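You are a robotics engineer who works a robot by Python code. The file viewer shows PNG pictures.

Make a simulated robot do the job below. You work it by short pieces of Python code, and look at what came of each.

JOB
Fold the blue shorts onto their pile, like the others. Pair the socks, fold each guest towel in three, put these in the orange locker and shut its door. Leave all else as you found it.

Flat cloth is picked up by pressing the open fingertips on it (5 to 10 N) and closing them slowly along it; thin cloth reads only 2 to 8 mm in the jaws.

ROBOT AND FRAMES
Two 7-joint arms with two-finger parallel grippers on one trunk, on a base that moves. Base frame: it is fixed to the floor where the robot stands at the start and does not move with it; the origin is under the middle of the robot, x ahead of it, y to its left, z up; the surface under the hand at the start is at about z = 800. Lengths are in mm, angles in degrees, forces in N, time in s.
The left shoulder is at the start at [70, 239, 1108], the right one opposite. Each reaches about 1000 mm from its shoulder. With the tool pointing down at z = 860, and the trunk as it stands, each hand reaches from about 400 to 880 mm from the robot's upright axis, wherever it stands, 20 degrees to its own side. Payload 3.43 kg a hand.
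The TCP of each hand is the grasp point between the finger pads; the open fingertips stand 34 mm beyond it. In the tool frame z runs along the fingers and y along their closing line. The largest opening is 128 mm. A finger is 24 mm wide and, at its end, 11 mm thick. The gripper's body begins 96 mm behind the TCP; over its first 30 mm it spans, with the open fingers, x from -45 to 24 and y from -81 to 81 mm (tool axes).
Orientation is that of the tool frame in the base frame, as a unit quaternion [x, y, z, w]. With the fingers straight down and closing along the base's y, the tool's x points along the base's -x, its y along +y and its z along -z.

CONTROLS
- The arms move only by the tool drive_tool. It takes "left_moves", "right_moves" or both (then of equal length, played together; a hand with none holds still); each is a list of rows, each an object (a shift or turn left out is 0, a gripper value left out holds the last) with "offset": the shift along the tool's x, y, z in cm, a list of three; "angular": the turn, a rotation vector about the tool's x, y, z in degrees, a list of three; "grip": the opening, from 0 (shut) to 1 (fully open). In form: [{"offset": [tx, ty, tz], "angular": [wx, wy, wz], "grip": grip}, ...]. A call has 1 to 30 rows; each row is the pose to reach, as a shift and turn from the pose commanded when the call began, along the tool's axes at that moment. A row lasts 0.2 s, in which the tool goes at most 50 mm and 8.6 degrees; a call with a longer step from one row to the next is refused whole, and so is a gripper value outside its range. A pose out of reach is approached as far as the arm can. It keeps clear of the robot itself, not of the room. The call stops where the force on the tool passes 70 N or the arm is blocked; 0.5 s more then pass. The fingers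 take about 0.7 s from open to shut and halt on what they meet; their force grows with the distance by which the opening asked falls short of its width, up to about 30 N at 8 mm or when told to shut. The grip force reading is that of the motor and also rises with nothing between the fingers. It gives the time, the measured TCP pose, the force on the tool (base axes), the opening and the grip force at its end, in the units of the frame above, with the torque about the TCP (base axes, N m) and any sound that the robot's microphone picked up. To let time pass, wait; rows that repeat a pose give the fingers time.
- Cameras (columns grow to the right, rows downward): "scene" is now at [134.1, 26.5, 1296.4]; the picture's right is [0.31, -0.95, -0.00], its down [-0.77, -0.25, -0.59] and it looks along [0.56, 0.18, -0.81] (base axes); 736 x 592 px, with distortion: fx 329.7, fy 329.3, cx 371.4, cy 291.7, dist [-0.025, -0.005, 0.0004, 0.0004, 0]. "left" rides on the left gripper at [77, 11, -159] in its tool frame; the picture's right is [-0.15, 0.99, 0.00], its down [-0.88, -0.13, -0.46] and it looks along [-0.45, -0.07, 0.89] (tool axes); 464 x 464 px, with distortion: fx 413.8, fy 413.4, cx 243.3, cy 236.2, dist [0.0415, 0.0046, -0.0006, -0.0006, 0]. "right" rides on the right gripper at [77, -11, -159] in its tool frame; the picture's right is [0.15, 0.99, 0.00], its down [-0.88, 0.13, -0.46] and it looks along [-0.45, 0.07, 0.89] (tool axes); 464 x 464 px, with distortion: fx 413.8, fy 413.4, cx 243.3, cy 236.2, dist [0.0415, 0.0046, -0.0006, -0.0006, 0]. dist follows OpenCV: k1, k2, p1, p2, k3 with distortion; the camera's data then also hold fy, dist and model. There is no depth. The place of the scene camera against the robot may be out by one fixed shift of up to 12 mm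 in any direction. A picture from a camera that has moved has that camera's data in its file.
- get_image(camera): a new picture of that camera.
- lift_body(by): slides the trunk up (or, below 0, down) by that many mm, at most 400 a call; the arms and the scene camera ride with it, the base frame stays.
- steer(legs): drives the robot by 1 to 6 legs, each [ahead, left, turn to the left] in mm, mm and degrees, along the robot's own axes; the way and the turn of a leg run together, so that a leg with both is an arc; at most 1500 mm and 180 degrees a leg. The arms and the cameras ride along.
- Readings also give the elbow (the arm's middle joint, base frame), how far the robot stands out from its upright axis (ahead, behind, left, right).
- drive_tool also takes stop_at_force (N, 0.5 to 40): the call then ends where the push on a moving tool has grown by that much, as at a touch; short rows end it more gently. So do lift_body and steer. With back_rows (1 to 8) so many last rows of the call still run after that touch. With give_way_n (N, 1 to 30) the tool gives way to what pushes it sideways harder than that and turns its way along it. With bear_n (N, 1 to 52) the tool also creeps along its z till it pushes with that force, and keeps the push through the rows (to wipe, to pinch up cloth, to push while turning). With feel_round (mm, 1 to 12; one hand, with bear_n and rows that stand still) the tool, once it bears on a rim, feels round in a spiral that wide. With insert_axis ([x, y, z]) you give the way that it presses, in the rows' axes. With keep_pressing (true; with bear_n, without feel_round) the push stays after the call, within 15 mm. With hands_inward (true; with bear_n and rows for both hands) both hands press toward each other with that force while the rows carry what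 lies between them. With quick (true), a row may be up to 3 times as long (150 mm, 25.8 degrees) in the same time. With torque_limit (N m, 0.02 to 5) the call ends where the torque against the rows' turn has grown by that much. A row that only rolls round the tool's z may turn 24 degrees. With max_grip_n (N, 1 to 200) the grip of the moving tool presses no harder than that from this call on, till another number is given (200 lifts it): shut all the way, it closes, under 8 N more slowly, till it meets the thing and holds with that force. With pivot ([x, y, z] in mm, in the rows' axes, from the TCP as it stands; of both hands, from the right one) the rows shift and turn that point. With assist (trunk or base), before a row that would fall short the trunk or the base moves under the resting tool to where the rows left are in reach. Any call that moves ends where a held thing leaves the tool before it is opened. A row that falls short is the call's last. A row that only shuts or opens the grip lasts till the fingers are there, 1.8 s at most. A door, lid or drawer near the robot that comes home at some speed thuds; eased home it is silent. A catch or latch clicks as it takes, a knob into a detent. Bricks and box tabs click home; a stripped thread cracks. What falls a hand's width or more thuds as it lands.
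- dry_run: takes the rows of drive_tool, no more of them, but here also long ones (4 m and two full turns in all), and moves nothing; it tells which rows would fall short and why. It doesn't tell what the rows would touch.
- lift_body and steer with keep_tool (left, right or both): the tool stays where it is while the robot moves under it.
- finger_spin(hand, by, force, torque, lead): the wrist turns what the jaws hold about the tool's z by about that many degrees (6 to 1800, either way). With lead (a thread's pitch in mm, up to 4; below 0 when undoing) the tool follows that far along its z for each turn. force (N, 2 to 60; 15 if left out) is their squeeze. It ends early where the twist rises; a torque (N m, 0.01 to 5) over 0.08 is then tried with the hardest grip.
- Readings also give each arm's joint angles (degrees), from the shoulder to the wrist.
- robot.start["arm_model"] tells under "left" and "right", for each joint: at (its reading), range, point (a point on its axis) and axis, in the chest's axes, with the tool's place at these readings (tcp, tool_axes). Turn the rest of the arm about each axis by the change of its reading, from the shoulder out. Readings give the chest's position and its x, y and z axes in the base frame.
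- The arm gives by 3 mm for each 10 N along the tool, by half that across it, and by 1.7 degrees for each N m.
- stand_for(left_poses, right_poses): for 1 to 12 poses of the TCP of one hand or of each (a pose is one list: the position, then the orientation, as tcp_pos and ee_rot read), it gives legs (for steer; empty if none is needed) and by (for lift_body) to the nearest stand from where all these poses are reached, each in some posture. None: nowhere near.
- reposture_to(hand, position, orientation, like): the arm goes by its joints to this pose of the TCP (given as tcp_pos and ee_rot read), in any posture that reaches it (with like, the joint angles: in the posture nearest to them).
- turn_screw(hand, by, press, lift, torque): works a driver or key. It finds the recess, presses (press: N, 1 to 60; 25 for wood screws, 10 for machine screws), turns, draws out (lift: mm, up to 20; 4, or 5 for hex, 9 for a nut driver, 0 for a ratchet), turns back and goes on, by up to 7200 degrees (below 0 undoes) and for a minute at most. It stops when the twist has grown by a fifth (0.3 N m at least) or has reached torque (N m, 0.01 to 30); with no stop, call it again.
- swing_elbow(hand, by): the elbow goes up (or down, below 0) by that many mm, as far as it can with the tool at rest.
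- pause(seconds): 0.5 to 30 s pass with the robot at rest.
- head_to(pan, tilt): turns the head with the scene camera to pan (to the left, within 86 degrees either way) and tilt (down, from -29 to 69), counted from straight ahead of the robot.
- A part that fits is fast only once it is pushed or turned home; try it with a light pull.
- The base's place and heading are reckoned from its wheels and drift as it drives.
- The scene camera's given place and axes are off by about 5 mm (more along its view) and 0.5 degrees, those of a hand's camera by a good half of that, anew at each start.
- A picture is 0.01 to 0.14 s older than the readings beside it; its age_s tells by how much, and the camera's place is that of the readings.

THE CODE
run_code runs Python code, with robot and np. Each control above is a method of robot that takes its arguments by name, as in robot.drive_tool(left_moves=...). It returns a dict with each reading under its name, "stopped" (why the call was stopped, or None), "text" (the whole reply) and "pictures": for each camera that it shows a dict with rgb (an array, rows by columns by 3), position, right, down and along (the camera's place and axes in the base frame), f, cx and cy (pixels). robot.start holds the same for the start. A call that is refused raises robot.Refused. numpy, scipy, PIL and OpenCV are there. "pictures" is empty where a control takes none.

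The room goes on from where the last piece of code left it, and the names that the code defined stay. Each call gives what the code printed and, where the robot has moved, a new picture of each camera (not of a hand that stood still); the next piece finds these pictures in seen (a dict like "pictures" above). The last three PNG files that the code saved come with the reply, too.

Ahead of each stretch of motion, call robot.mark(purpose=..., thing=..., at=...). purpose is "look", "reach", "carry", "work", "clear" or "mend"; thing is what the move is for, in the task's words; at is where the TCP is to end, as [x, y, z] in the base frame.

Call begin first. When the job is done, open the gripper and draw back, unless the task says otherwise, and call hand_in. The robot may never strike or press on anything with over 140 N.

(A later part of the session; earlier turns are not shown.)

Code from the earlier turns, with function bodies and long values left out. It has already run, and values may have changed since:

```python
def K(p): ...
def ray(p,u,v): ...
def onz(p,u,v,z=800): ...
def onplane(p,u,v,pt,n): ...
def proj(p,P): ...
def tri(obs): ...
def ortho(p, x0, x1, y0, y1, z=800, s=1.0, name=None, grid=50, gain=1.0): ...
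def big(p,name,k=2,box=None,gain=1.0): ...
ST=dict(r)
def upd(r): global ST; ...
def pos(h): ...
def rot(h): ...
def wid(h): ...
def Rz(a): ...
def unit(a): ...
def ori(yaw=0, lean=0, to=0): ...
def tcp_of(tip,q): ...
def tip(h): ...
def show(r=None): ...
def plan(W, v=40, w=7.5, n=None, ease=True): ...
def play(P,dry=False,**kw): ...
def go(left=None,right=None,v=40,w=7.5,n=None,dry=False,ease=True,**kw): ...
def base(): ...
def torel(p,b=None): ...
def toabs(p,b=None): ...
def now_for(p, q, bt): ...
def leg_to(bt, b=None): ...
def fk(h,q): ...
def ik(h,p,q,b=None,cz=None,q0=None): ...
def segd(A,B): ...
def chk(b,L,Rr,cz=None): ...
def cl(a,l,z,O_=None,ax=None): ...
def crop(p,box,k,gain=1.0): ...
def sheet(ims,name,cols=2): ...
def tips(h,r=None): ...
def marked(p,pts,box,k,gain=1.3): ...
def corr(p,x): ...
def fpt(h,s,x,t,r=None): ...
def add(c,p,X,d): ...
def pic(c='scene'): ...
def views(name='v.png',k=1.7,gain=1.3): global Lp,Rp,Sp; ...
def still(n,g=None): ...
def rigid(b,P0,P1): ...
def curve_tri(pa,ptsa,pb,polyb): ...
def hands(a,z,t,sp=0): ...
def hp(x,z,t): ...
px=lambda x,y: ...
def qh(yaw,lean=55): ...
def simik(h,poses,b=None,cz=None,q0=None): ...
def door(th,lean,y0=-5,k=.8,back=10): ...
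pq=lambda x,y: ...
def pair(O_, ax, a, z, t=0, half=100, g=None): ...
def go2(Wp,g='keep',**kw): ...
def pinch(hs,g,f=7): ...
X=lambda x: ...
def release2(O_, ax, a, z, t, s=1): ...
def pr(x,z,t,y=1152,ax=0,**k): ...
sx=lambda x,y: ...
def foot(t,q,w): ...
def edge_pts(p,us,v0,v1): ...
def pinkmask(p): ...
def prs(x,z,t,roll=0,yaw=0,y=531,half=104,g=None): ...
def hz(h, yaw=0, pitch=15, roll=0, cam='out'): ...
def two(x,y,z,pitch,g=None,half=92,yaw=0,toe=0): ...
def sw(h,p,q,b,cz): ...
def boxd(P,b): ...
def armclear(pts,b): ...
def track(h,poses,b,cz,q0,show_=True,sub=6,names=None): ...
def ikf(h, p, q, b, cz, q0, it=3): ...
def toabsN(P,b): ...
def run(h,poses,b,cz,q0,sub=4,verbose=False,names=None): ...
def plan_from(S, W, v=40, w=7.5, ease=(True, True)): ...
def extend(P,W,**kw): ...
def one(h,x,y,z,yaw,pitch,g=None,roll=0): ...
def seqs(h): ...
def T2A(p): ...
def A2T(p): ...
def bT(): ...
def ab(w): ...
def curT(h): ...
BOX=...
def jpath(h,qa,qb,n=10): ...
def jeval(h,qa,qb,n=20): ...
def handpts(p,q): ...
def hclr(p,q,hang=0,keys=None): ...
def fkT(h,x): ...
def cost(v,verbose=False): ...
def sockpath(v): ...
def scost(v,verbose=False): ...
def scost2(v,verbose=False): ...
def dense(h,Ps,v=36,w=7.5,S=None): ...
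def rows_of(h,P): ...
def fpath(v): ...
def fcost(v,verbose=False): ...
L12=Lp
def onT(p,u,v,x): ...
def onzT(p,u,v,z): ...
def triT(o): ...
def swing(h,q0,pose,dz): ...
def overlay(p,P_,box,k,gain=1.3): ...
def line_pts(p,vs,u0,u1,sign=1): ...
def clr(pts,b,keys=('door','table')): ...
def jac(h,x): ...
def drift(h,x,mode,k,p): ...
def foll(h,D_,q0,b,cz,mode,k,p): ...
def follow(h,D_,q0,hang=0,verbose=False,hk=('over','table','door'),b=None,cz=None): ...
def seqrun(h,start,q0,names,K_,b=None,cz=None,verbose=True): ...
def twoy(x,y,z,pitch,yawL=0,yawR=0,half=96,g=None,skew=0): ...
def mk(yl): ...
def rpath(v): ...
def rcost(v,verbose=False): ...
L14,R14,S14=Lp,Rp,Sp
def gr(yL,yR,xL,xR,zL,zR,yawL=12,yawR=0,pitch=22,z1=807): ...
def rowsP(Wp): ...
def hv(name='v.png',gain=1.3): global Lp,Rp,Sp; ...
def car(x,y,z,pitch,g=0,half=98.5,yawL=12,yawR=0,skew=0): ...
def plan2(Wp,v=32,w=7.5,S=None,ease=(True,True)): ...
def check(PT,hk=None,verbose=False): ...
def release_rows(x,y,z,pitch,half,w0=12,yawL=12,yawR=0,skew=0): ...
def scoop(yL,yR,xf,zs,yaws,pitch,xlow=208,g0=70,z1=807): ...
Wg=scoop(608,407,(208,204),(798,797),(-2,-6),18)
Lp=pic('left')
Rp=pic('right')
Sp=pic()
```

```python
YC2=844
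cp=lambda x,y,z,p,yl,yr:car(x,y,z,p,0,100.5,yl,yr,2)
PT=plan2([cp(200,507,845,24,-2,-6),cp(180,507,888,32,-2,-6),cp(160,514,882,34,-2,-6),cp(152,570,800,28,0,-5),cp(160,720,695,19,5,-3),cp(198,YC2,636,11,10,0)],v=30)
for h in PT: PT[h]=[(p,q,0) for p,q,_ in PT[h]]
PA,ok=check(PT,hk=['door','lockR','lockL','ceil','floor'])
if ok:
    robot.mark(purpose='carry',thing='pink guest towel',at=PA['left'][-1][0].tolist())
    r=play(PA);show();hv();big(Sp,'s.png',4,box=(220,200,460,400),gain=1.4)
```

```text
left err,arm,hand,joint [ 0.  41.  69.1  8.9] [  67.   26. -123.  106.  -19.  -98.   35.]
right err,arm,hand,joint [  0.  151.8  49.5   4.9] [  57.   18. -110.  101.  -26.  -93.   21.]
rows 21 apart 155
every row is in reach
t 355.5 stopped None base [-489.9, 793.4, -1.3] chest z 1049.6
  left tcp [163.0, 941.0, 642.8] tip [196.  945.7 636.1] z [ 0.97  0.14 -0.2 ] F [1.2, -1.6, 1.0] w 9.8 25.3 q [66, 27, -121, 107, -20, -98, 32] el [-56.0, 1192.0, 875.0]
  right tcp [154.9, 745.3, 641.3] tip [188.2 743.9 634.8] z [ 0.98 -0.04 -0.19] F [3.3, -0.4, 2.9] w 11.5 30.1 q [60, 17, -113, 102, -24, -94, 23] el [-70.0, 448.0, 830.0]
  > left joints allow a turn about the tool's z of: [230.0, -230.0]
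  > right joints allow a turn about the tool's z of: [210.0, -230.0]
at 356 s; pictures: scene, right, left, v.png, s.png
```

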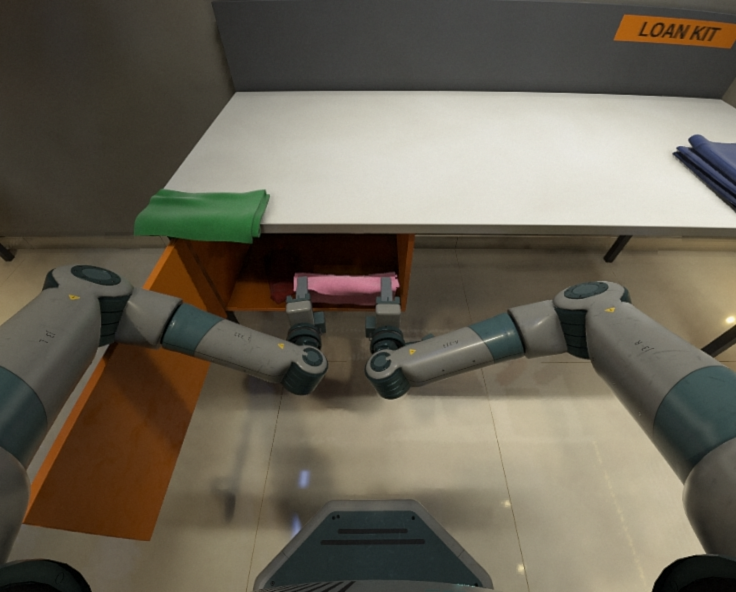

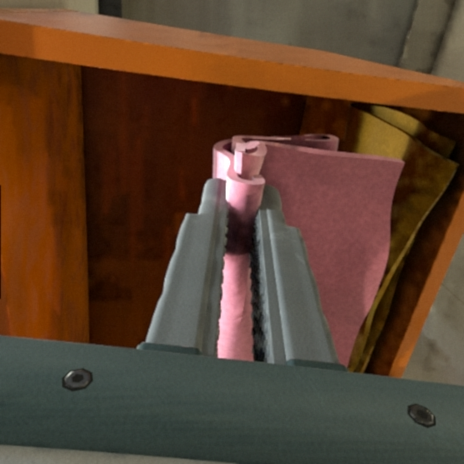

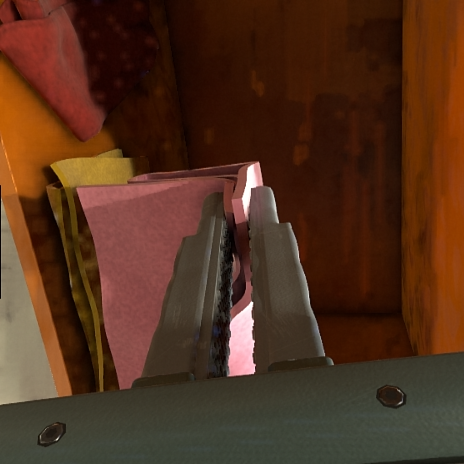

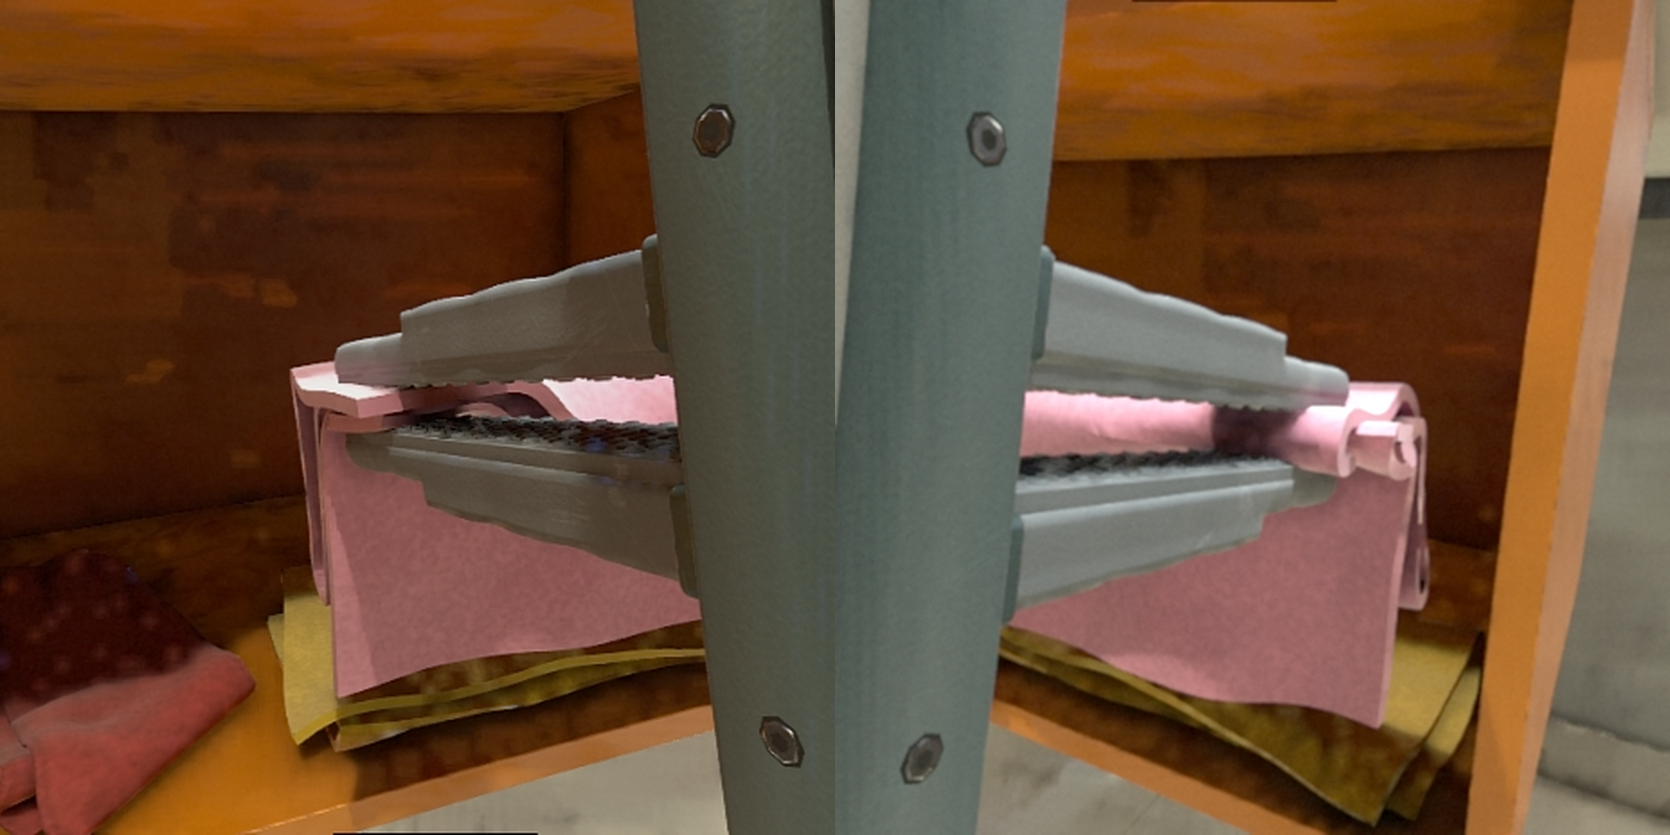

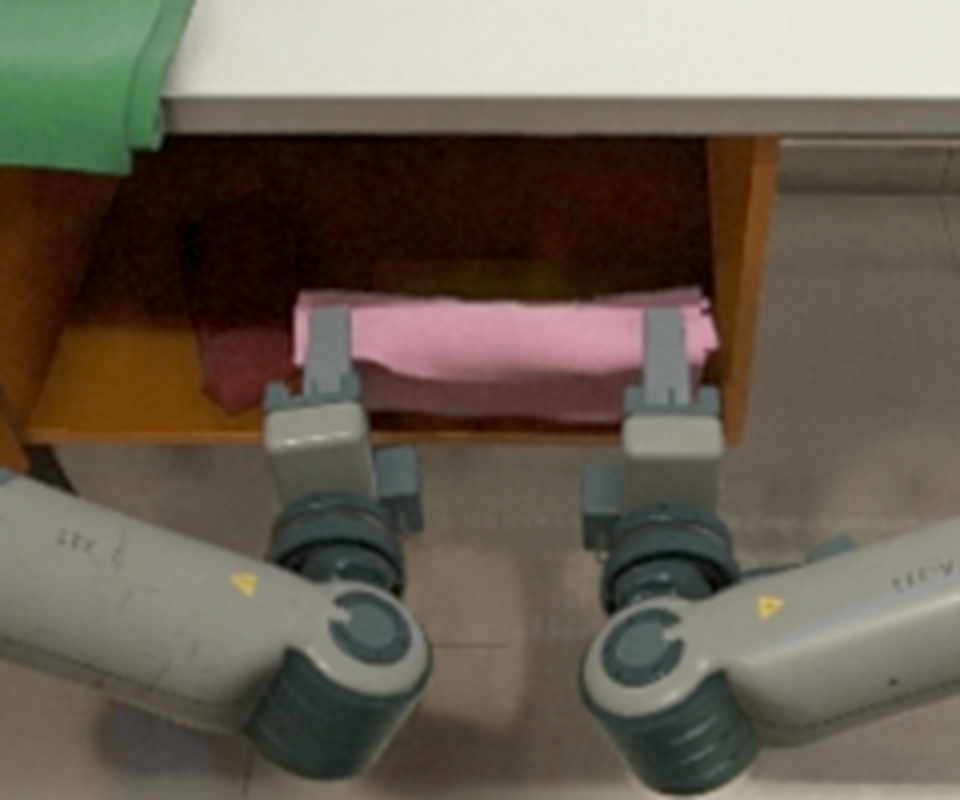

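```python
print([(onT(Lp,78,188,x).round(),onT(Rp,402,161,x).round()) for x in(203,212)])
print('yellow heights',triT([(Lp,50,164),(pic('scene'),306,299)]) if False else '')
cp=lambda x,z,p:car(x,YC2,z,p,0,100.5,10,0,2)
PT=plan2([cp(300,628,9),cp(396,620,8),cp(392,600,9),cp(352,557,17),cp(309,522,25),cp(294,512,28)],v=24)
for h in PT: PT[h]=[(p,q,0) for p,q,_ in PT[h]]
PA,ok=check(PT)
if ok:
    robot.mark(purpose='carry',thing='pink guest towel',at=PA['left'][-1][0].tolist())
    r=play(PA);show();hv(gain=1.6);big(Sp,'s.png',4,box=(220,200,460,400),gain=1.5)
```

```text
[(array([203., 963., 546.]), array([203., 716., 552.])), (array([212., 962., 540.]), array([212., 718., 546.]))]
yellow heights 
left err,arm,hand,joint [ 0.  31.7 18.1 18.5] [  62.   21. -115.   78.   -5.  -66.   31.]
right err,arm,hand,joint [ 0.  69.6 10.9 22.3] [  58.   12. -109.   74.   -7.  -64.   23.]
rows 17 apart 153
every row is in reach
t 360.0 stopped None base [-489.9, 793.4, -1.3] chest z 1049.9
  left tcp [264.6, 937.8, 527.7] tip [294.5 941.9 512. ] z [ 0.88  0.12 -0.46] F [0.7, -0.7, 0.9] w 9.8 25.5 q [64, 20, -118, 79, -5, -67, 33] el [-48.0, 1146.0, 858.0]
  right tcp [253.5, 741.5, 528.5] tip [283.6 740.7 512.7] z [ 0.88 -0.02 -0.47] F [2.6, 0.0, 2.5] w 11.5 30.6 q [60, 12, -110, 75, -8, -65, 23] el [-65.0, 484.0, 825.0]
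  > left joints allow a turn about the tool's z of: [220.0, -230.0]
  > right joints allow a turn about the tool's z of: [220.0, -220.0]
at 360 s; pictures: scene, right, left, v.png, s.png
```

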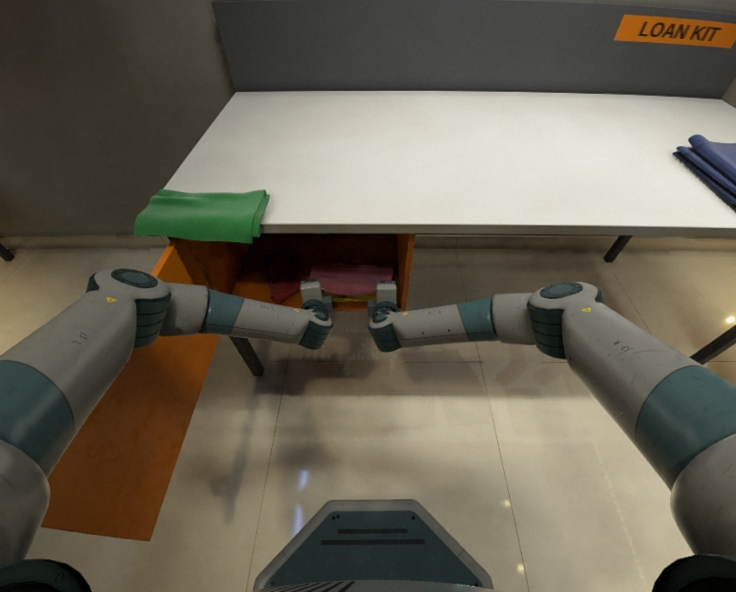

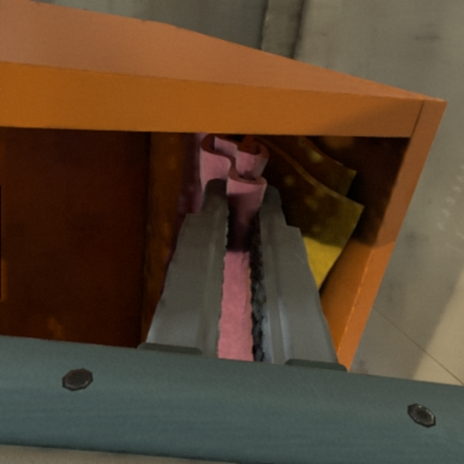

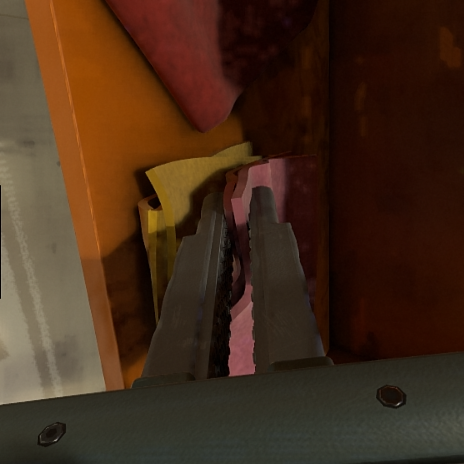

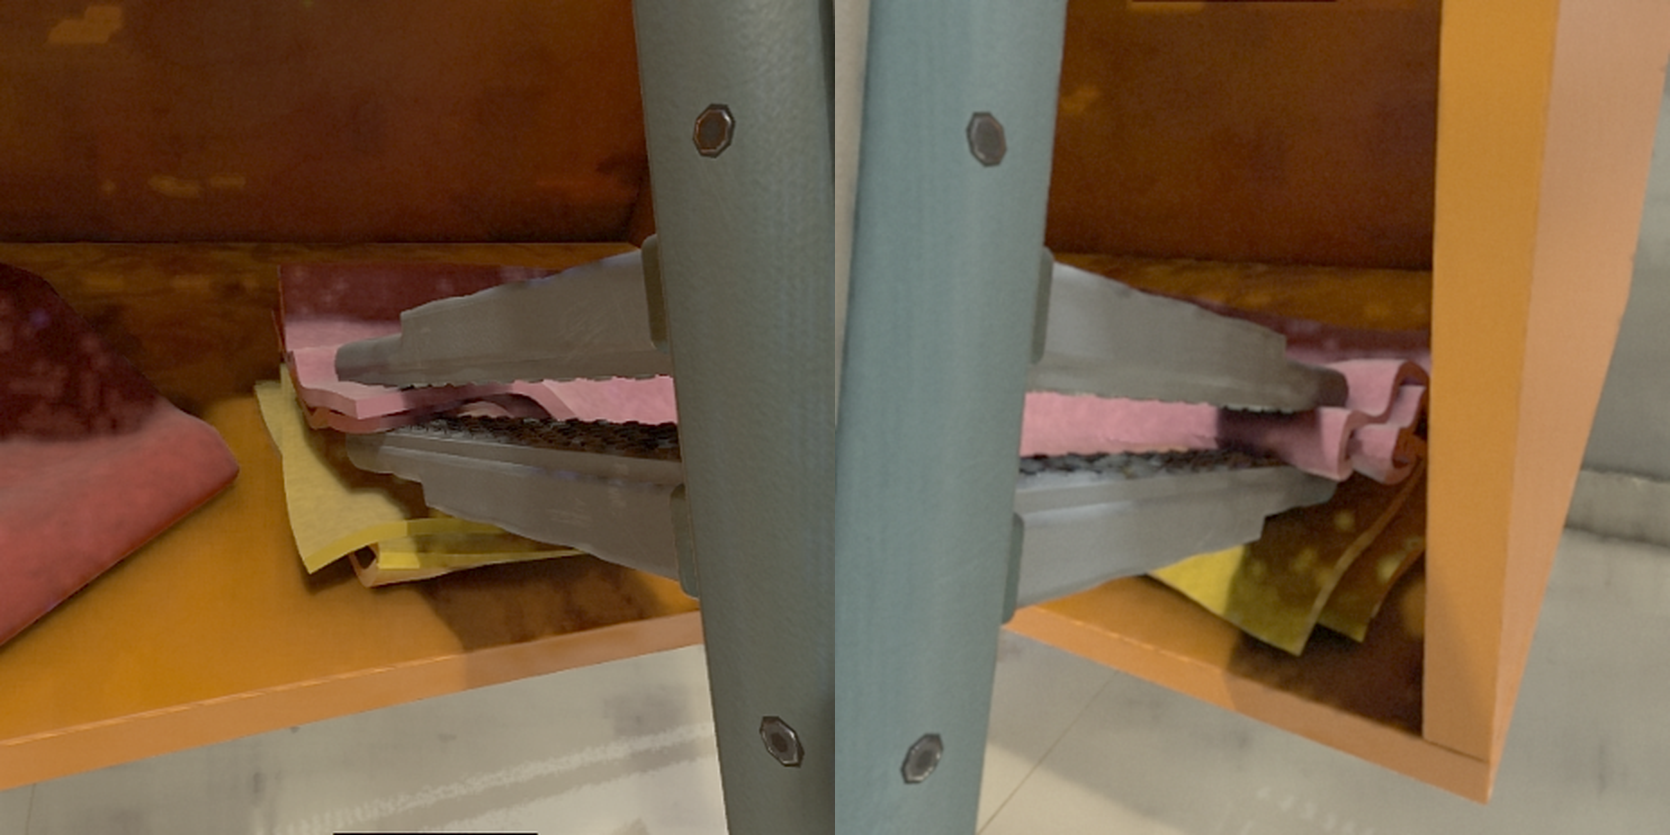

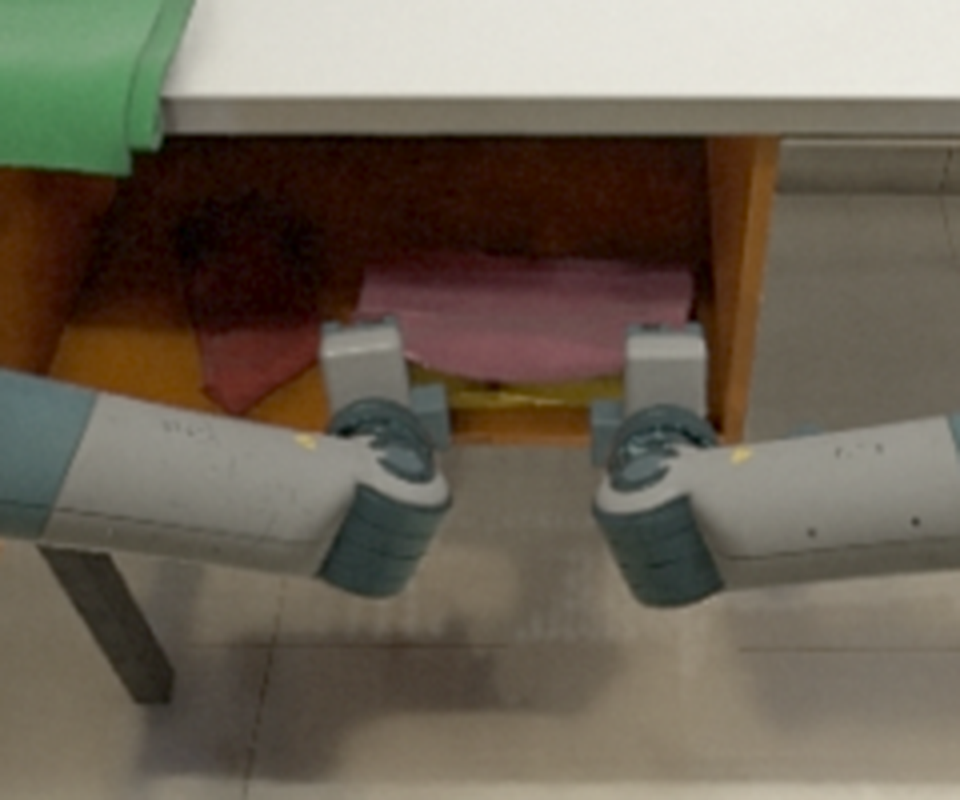

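```python
P1=release_rows(294,YC2,512,28,100.5,11,10,0,2)
def mix(x,y,z,pL,pR,g,half,yl,yr,dzL=0): return [one('left',x,y+half,z+dzL,yl,pL,g),one('right',x,y-half,z,yr,pR,g)]
PREG=mix(142,1145,795,26,18,66,102,2,10,3)
WG=[mix(196,836,580,28,28,40,100,12,0),mix(152,860,705,28,24,50,100,12,2),mix(136,965,815,30,22,58,100,9,5,15),mix(134,1110,825,30,20,64,102,4,9,30),mix(136,1143,805,28,19,66,102,2,10,20),PREG]
PT=extend(P1,rowsP(WG),v=36,ease=(False,True))
PA,ok=check(PT)
_=follow('left',PT['left'],ST['left_joint angles'],0,True,hk=['door'])
if ok:
    robot.mark(purpose='clear',thing='pink guest towel',at=PA['left'][7][0].tolist())
    r=play({h:PA[h][:8] for h in PA});show();hv(gain=1.6);big(Sp,'s.png',4,box=(220,200,460,400),gain=1.5)
```

```text
left err,arm,hand,joint [ 0.  33.5  9.2  2.9] [  92.   85. -118.  127.    1.  -42.    2.]
right err,arm,hand,joint [  0.  130.8  22.1   5.9] [  71.  -15. -101.   92.    1.  -98.    8.]
rows 24 apart 151
every row is in reach
0 [298. 944. 516.] 0.0 [64, 20, -118, 79, -4, -66, 32] el [ -48. 1135.  861.] 45 168
1 [301. 944. 521.] 0.0 [64, 21, -117, 79, -3, -66, 32] el [ -47. 1137.  865.] 47 168
2 [296. 944. 522.] 0.0 [64, 21, -117, 80, -3, -67, 32] el [ -48. 1139.  865.] 46 168
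3 [285. 944. 522.] 0.0 [64, 22, -118, 82, -4, -69, 32] el [ -50. 1144.  864.] 42 168
4 [269. 944. 523.] 0.0 [64, 23, -118, 85, -5, -71, 32] el [ -53. 1150.  863.] 38 168
5 [251. 944. 527.] 0.0 [64, 24, -118, 89, -5, -74, 33] el [ -56. 1158.  863.] 33 168
6 [222. 938. 550.] 0.0 [64, 25, -118, 97, -5, -81, 32] el [ -57. 1167.  869.] 36 177
7 [199. 936. 575.] 0.0 [65, 26, -117, 104, -4, -87, 31] el [ -57. 1175.  877.] 40 182
8 [183. 937. 604.] 0.0 [67, 28, -116, 110, -2, -91, 29] el [ -56. 1186.  890.] 48 181
9 [170. 943. 638.] 0.0 [70, 30, -116, 116, -1, -95, 28] el [ -55. 1200.  907.] 62 175
10 [159. 951. 673.] 0.0 [72, 32, -115, 122, 1, -98, 27] el [ -56. 1214.  926.] 76 168
11 [152. 960. 705.] 0.0 [75, 34, -114, 127, 3, -100, 25] el [ -58. 1228.  945.] 94 164
12 [147. 973. 736.] 0.0 [78, 37, -113, 131, 6, -100, 24] el [ -64. 1247.  969.] 113 150
13 [143. 993. 768.] 0.0 [82, 41, -112, 135, 9, -98, 22] el [ -78. 1273.  995.] 137 137
14 [ 139. 1018.  797.] 0.0 [86, 47, -112, 138, 12, -95, 19] el [ -99. 1302. 1021.] 160 129
15 [ 137. 1045.  820.] 0.0 [90, 52, -111, 140, 14, -91, 16] el [-128. 1331. 1042.] 169 127
16 [ 136. 1073.  833.] 0.0 [92, 58, -112, 141, 15, -86, 13] el [-161. 1358. 1053.] 156 114
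17 [ 135. 1106.  841.] 0.0 [95, 65, -113, 141, 16, -78, 9] el [-204. 1385. 1060.] 141 90
18 [ 134. 1142.  848.] 0.0 [97, 72, -113, 139, 17, -70, 3] el [-252. 1407. 1062.] 129 70
19 [ 134. 1179.  853.] 0.0 [99, 78, -114, 137, 19, -62, -3] el [-297. 1422. 1060.] 124 65
20 [ 134. 1211.  855.] 0.0 [100, 83, -114, 134, 21, -55, -9] el [-332. 1430. 1056.] 124 66
21 [ 135. 1241.  835.] 0.0 [98, 86, -116, 130, 16, -46, -9] el [-358. 1434. 1048.] 102 50
22 [ 139. 1247.  811.] 0.0 [95, 86, -117, 128, 6, -43, -2] el [-354. 1434. 1044.] 75 24
23 [ 142. 1247.  798.] 0.0 [92, 85, -118, 127, 1, -42, 2] el [-347. 1433. 1042.] 60 9
t 362.5 stopped None base [-489.9, 793.4, -1.3] chest z 1049.3
  left tcp [168.4, 931.1, 592.6] tip [197.8 936.5 576.3] z [ 0.86  0.16 -0.48] F [1.7, -0.1, 1.1] w 39.5 0.1 q [67, 26, -117, 104, -2, -88, 30] el [-49.0, 1184.0, 882.0]
  right tcp [160.1, 738.5, 591.2] tip [190.  737.3 575.1] z [ 0.88 -0.04 -0.47] F [2.7, -0.6, 2.7] w 39.5 0.0 q [62, 18, -111, 100, -6, -84, 21] el [-65.0, 439.0, 844.0]
  > left joints allow a turn about the tool's z of: [230.0, -230.0]
  > right joints allow a turn about the tool's z of: [230.0, -230.0]
at 363 s; pictures: scene, right, left, v.png, s.png
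```

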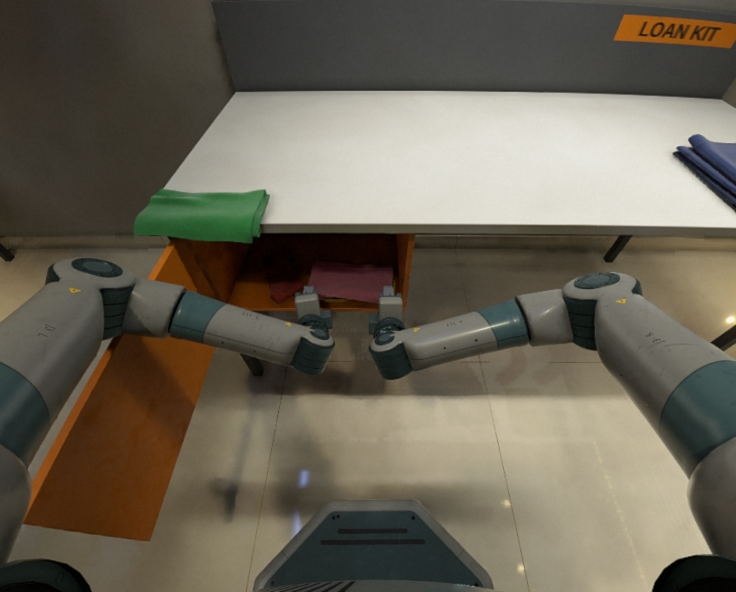

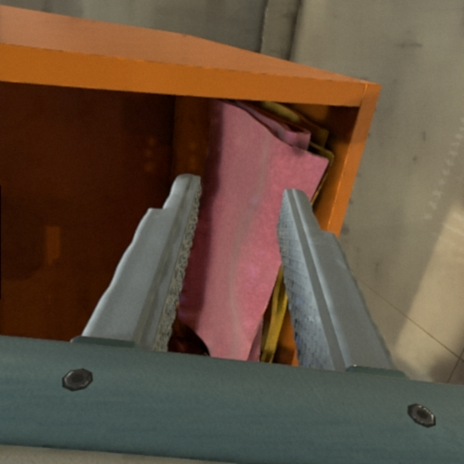

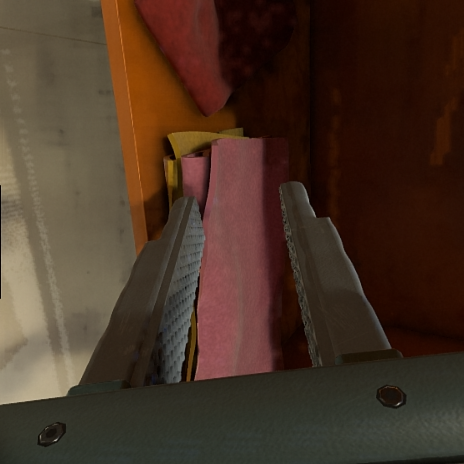

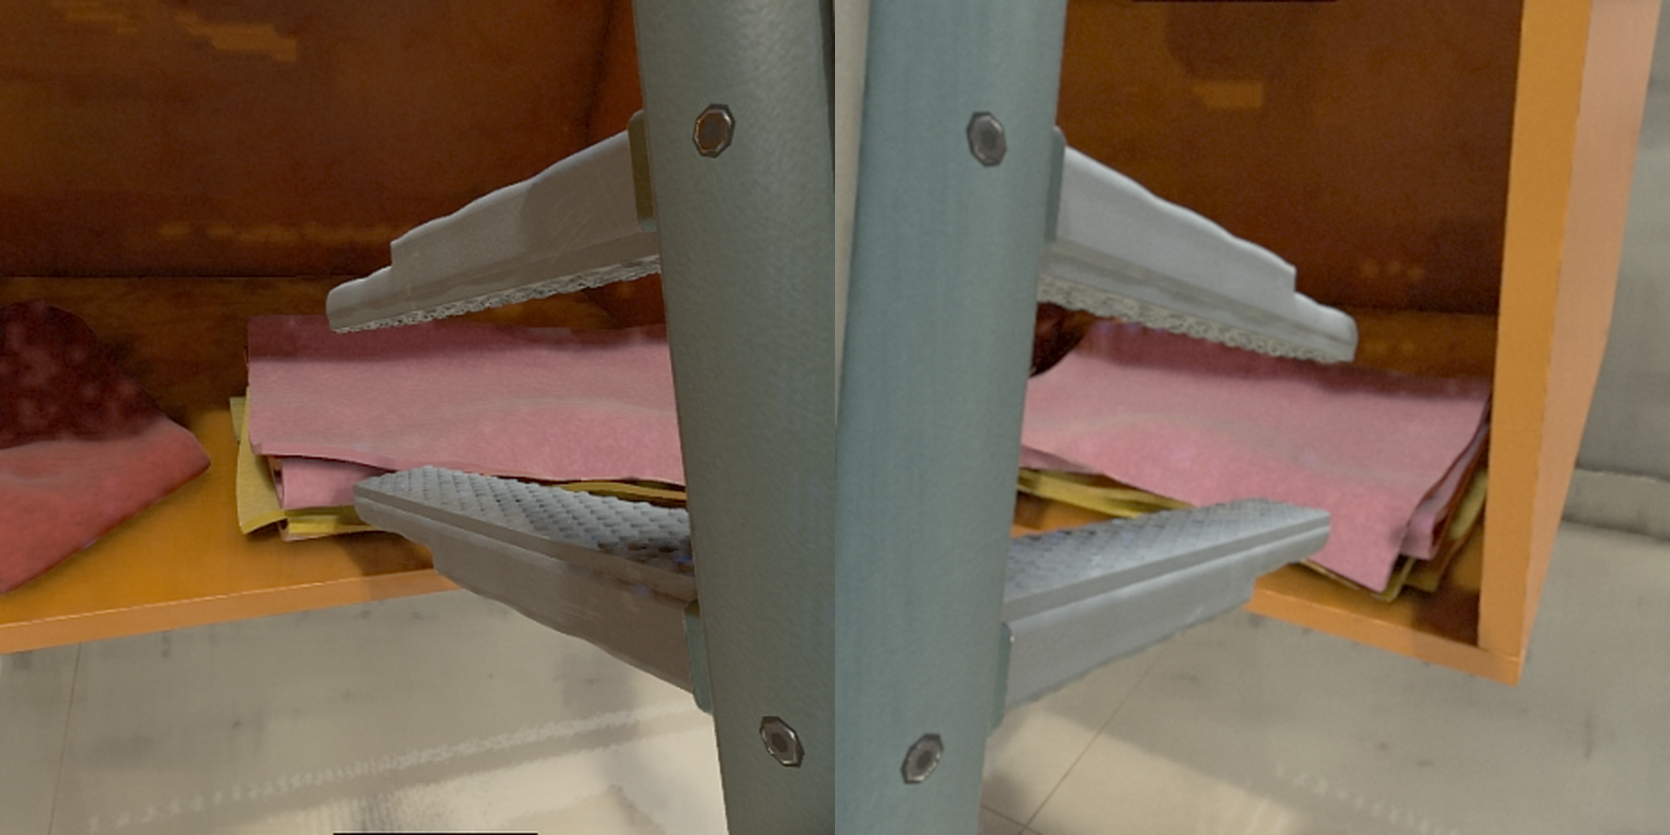

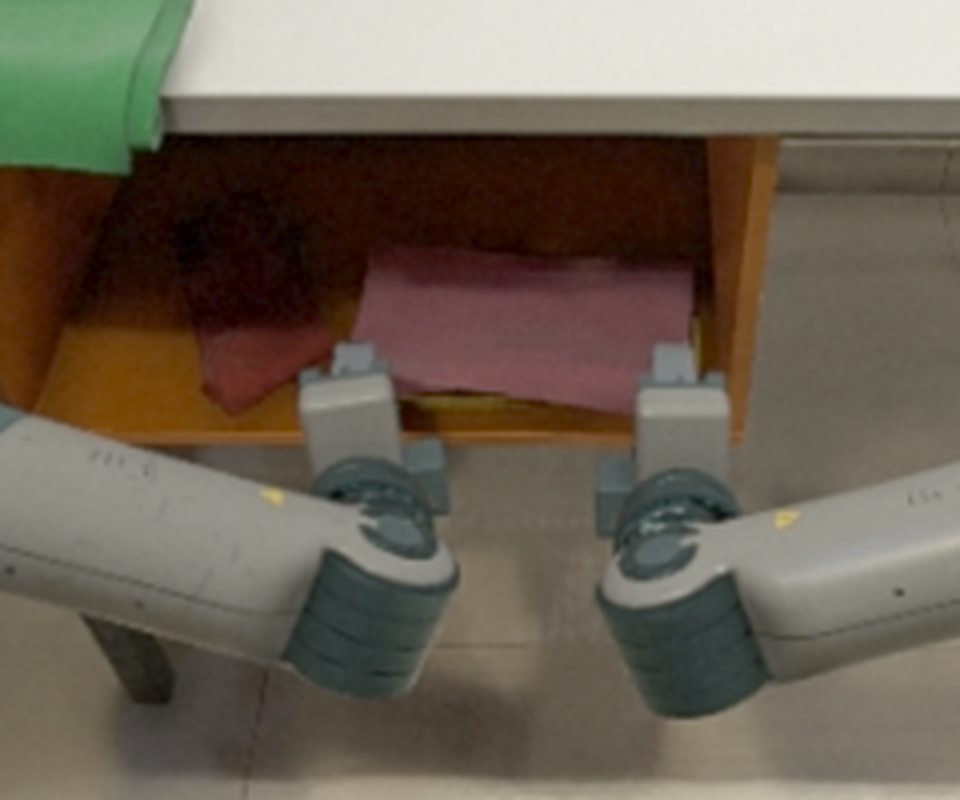

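```python
print('pink corners',[onzT(Rp,u,v,z).round() for u,v,z in[(329,160,482),(329,160,488),(308,138,492)]],[onzT(Lp,u,v,z).round() for u,v,z in[(211,141,508),(288,139,512),(182,157,494)]])
PREG=mix(146,1146,795,29,18,66,103,2,10,15)
PT=plan2([mix(156,862,705,29,24,50,100,12,2),mix(142,965,815,33,22,58,100,9,5,15),mix(140,1110,822,33,20,64,102,4,9,30),PREG],v=38)
PA,ok=check(PT)
if ok:
    robot.mark(purpose='reach',thing='green guest towel',at=PA['left'][-1][0].tolist())
    r=play(PA);show();hv(gain=1.3)
```

```text
pink corners [array([248., 731., 482.]), array([241., 729., 488.]), array([263., 720., 492.])] [array([279., 966., 508.]), array([403., 958., 512.]), array([262., 957., 494.])]
left err,arm,hand,joint [ 0.  49.4 19.3  4.7] [  96.   85. -117.  126.   12.  -42.   -6.]
right err,arm,hand,joint [  0.  143.2  23.3   6.9] [  73.  -15. -102.   92.    2.  -98.   10.]
rows 16 apart 147
every row is in reach
t 366.3 stopped None base [-489.9, 793.4, -1.3] chest z 1049.2
  left tcp [124.1, 1253.2, 824.2] tip [ 153.9 1253.2  807.8] z [ 0.88 -0.   -0.48] F [1.0, -0.2, 1.4] w 64.8 0.0 q [93, 85, -113, 127, 13, -43, -7] el [-336.0, 1455.0, 1041.0]
  right tcp [115.4, 1041.2, 805.3] tip [ 147.4 1045.7  794.8] z [ 0.94  0.13 -0.31] F [2.8, -1.3, 3.8] w 65.8 0.0 q [74, -14, -102, 93, 3, -98, 10] el [-33.0, 681.0, 928.0]
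  > left joints allow a turn about the tool's z of: [170.0, -180.0]
  > right joints allow a turn about the tool's z of: [110.0, -210.0]
at 366 s; pictures: scene, right, left, v.png
```

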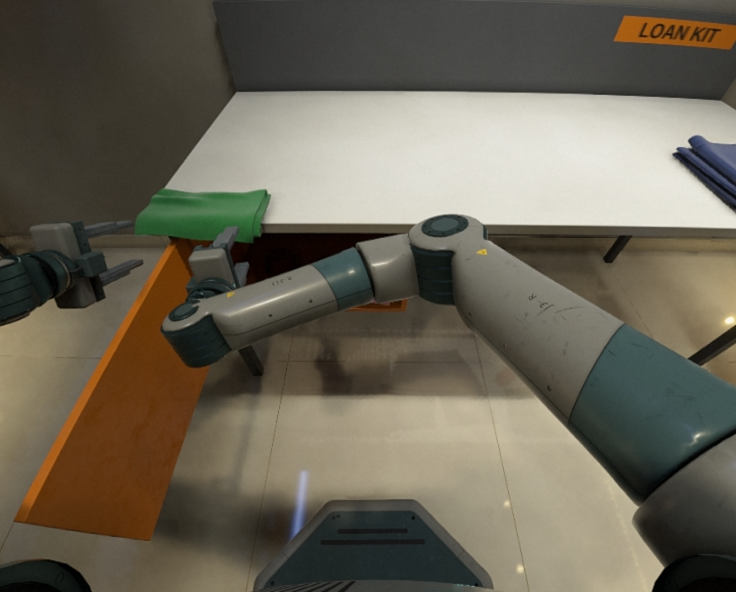

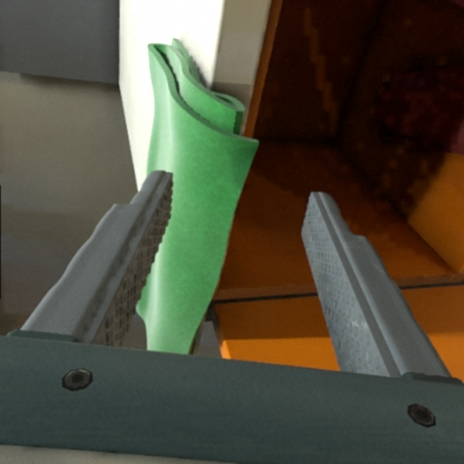

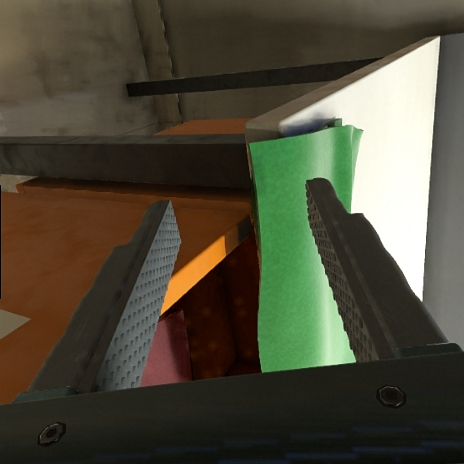

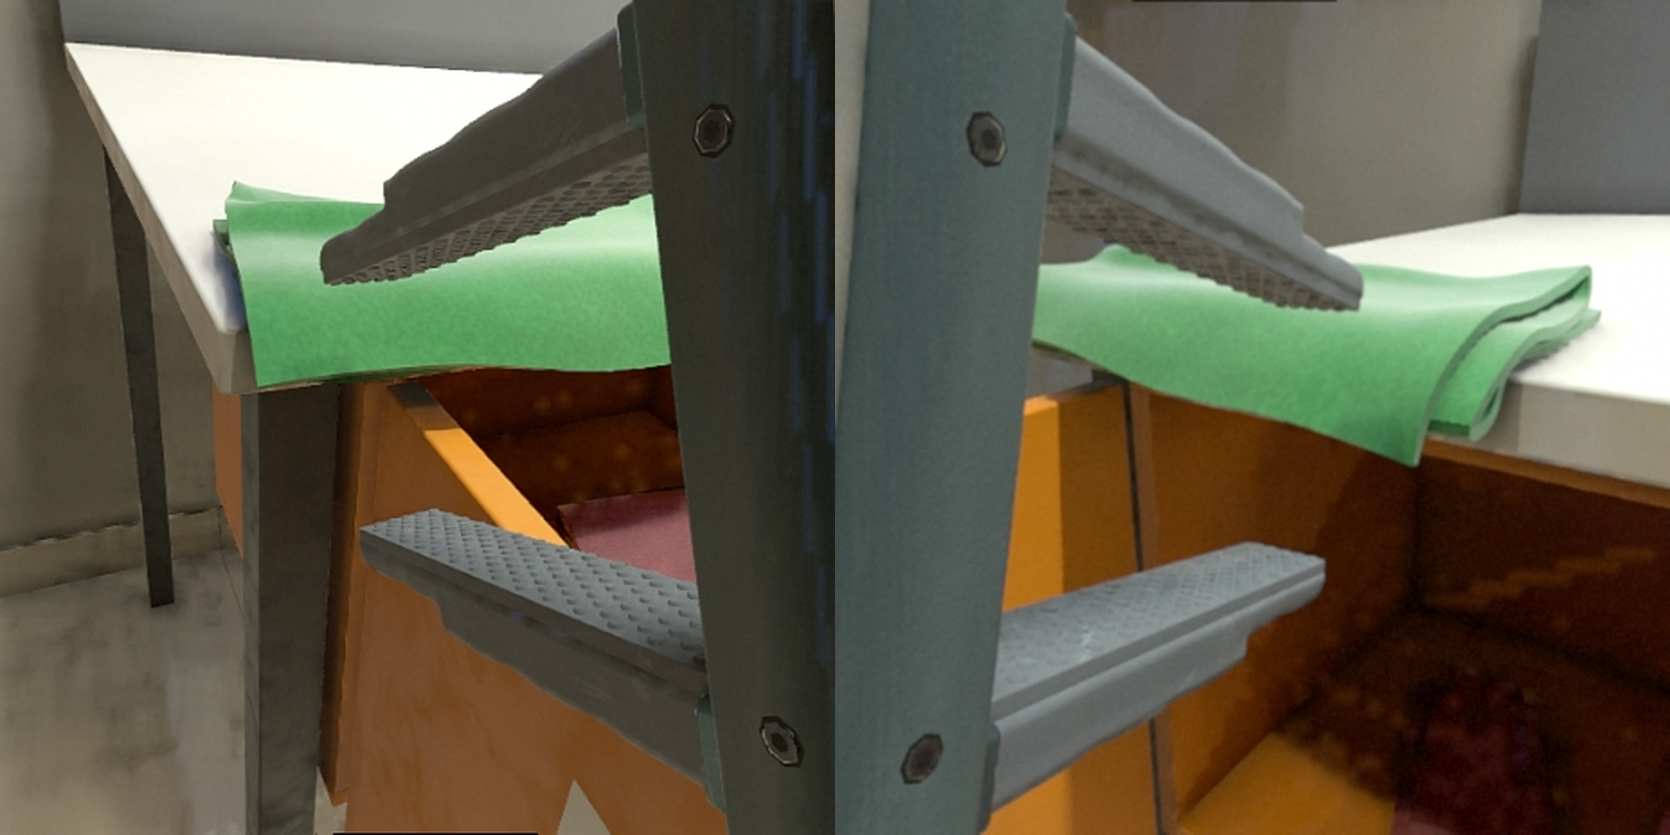

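```python
L16,R16,S16=Lp,Rp,Sp
sheet([crop(Sp,(125,180,215,270),9,1.3),crop(Lp,(200,100,380,280),4.5,1.4).rotate(90)],'a.png')
print('top L',triT([(Lp,249,143),(Sp,134.5,234)]))
print('top R',triT([(Rp,258,141),(L14,215,70.5)]),'loop R',triT([(Rp,244,108),(L14,239,97)]))
print('table corner',onzT(Lp,279,122,800).round(1),[onzT(Lp,u,v,800).round(1) for u,v in[(280,135)]],'bottom',onzT(Lp,246,123,773).round(1))
print('edge R',[onzT(Rp,u,v,800).round(1) for u,v in[(224,5),(213,85)]],[onzT(Rp,u,v,773).round(1) for u,v in[(271,5),(243,125)]])
for z in(760,765,770): print(z,'door top L',[onzT(Lp,u,v,z).round() for u,v in[(248,216),(180,272),(250,238),(165,312)]],'scene',[onzT(Sp,u,v,z).round() for u,v in[(15,521),(25,522),(160,258)]],'R',[onzT(Rp,u,v,z).round() for u,v in[(216,305),(222,355)]])
print('leg',[onT(Lp,u,v,x).round() for x in(225,235) for u,v in[(240,145),(240,186)]])
```

```text
top L (array([ 187.7, 1274.8,  792.3]), array([0.1, 0.1]))
top R (array([ 178.7, 1025.3,  778.8]), array([0.8, 0.8])) loop R (array([ 189.1, 1012. ,  786.6]), array([0.6, 0.6]))
table corner [ 212.6 1280.8  800. ] [array([ 212.4, 1273.2,  800. ])] bottom [ 220.3 1279.3  773. ]
edge R [array([209.9, 970. , 800. ]), array([ 209. , 1008.2,  800. ])] [array([217.8, 967.5, 773. ]), array([ 223.5, 1035.5,  773. ])]
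760 door top L [array([ 229., 1210.,  760.]), array([ 144., 1210.,  760.]), array([ 227., 1192.,  760.]), array([ 125., 1194.,  760.])] scene [array([-314., 1216.,  760.]), array([-314., 1202.,  760.]), array([ 149., 1219.,  760.])] R [array([ 234., 1214.,  760.]), array([ 195., 1236.,  760.])]
765 door top L [array([ 220., 1214.,  765.]), array([ 139., 1214.,  765.]), array([ 219., 1197.,  765.]), array([ 120., 1199.,  765.])] scene [array([-314., 1211.,  765.]), array([-314., 1197.,  765.]), array([ 144., 1214.,  765.])] R [array([ 222., 1200.,  765.]), array([ 185., 1221.,  765.])]
770 door top L [array([ 212., 1218.,  770.]), array([ 133., 1217.,  770.]), array([ 211., 1201.,  770.]), array([ 116., 1203.,  770.])] scene [array([-314., 1207.,  770.]), array([-314., 1193.,  770.]), array([ 139., 1210.,  770.])] R [array([ 210., 1186.,  770.]), array([ 175., 1206.,  770.])]
leg [array([ 225., 1264.,  763.]), array([ 225., 1234.,  759.]), array([ 235., 1261.,  757.]), array([ 235., 1231.,  753.])]
at 366 s; pictures: a.png
```

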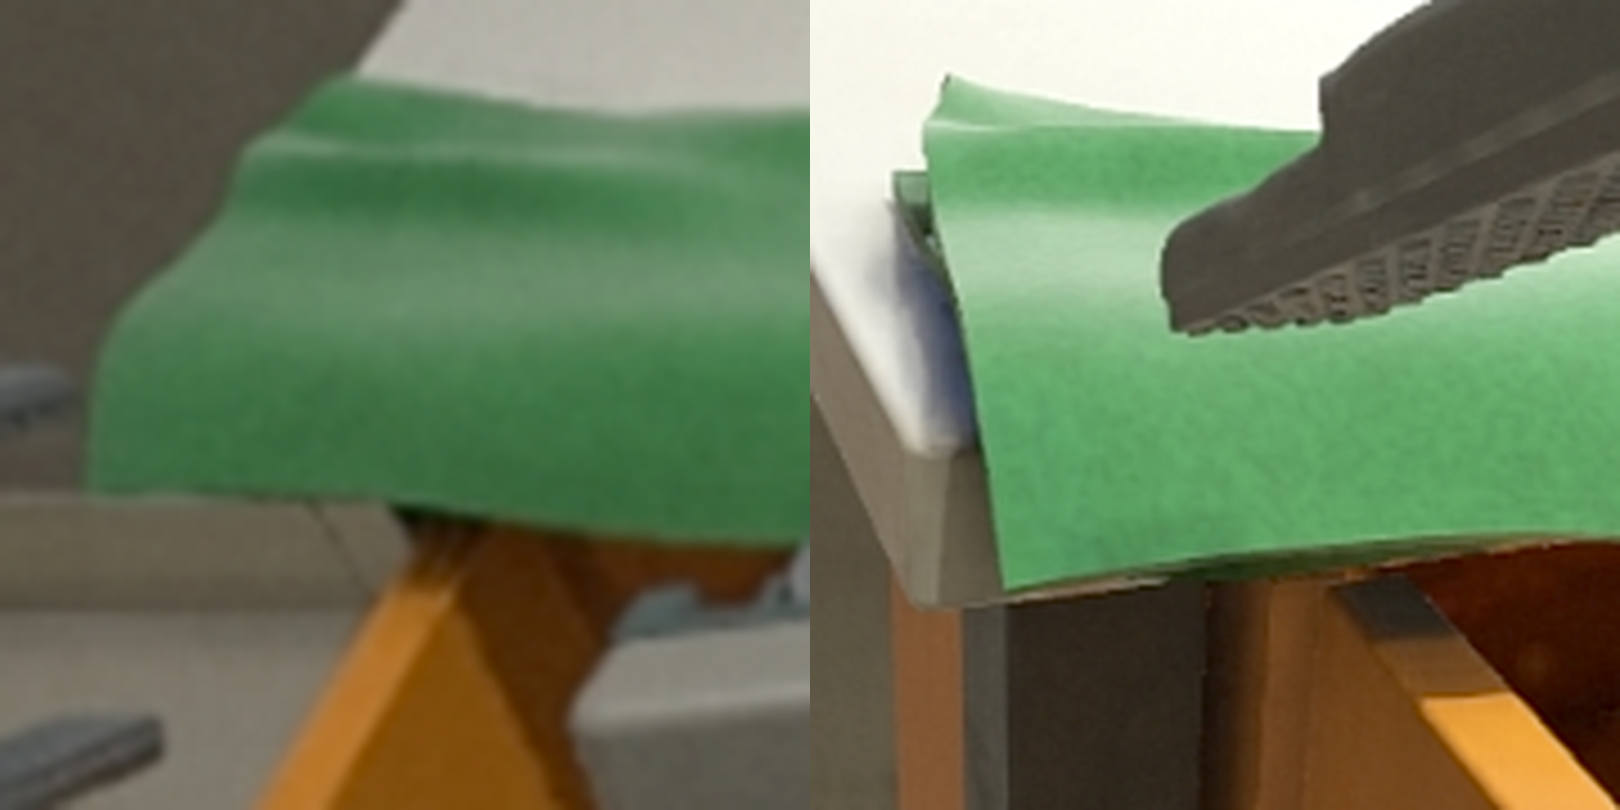

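```python
BOX['door']=((-316,1193,468),(228,1215,768))
def scoop(ys,xf,zs,yaws,pitches,xlow=209,g0=70,z1=807):
    def row(dx,f,g):
        w=[]
        for h,y,x1,z0,yw,pitch in zip(('left','right'),ys,xf,zs,yaws,pitches):
            s=np.sin(np.radians(pitch));xl=xlow+(x1-6*s-xlow)*f;w.append(one(h,xl+max(g,12)/2*s+dx,y,z0+(z1-z0)*f,yw,pitch,g))
        return w
    return [row(-62,0,g0),row(-36,0,g0),row(-12,0,g0),row(0,.03,g0-3),row(0,.25,55),row(0,.55,38),row(0,.85,20),row(0,1,0),row(0,1,0)]
PT=rowsP(scoop((1240,1042),(209,205),(803,797),(2,9),(26,15)))
PA,ok=check(PT,hk=['door'])
if ok:
    robot.mark(purpose='reach',thing='green guest towel',at=PA['left'][-1][0].tolist())
    r=play(PA);show();Lp=pic('left');Rp=pic('right');Sp=pic()
    sheet([crop(Lp,(170,90,340,290),4.8,1.5).rotate(90,expand=True),crop(Rp,(140,70,310,270),4.8,1.3).rotate(-90,expand=True)],'a.png')
```

```text
left err,arm,hand,joint [ 0.  67.2 19.5 19.2] [  91.   77. -113.  118.    7.  -41.    0.]
right err,arm,hand,joint [  0.  131.2 129.5   7.7] [ 72. -14. -99.  84.  -2. -90.   7.]
rows 9 apart 202
every row is in reach
t 368.5 stopped None base [-489.9, 793.4, -1.3] chest z 1049.9
  left tcp [187.0, 1239.8, 822.1] tip [ 217.6 1239.6  807.3] z [ 0.9  -0.   -0.43] F [2.0, -0.1, 2.1] w 9.8 30.0 q [93, 76, -115, 118, 7, -42, 1] el [-275.0, 1439.0, 1044.0]
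  right tcp [174.2, 1038.8, 815.8] tip [ 206.8 1042.8  807. ] z [ 0.96  0.12 -0.26] F [3.0, 0.0, 3.0] w 15.7 28.4 q [75, -14, -101, 85, 1, -91, 9] el [-28.0, 677.0, 938.0]
  > left joints allow a turn about the tool's z of: [190.0, -190.0]
  > right joints allow a turn about the tool's z of: [120.0, -210.0]
at 369 s; pictures: scene, right, left, a.png
```

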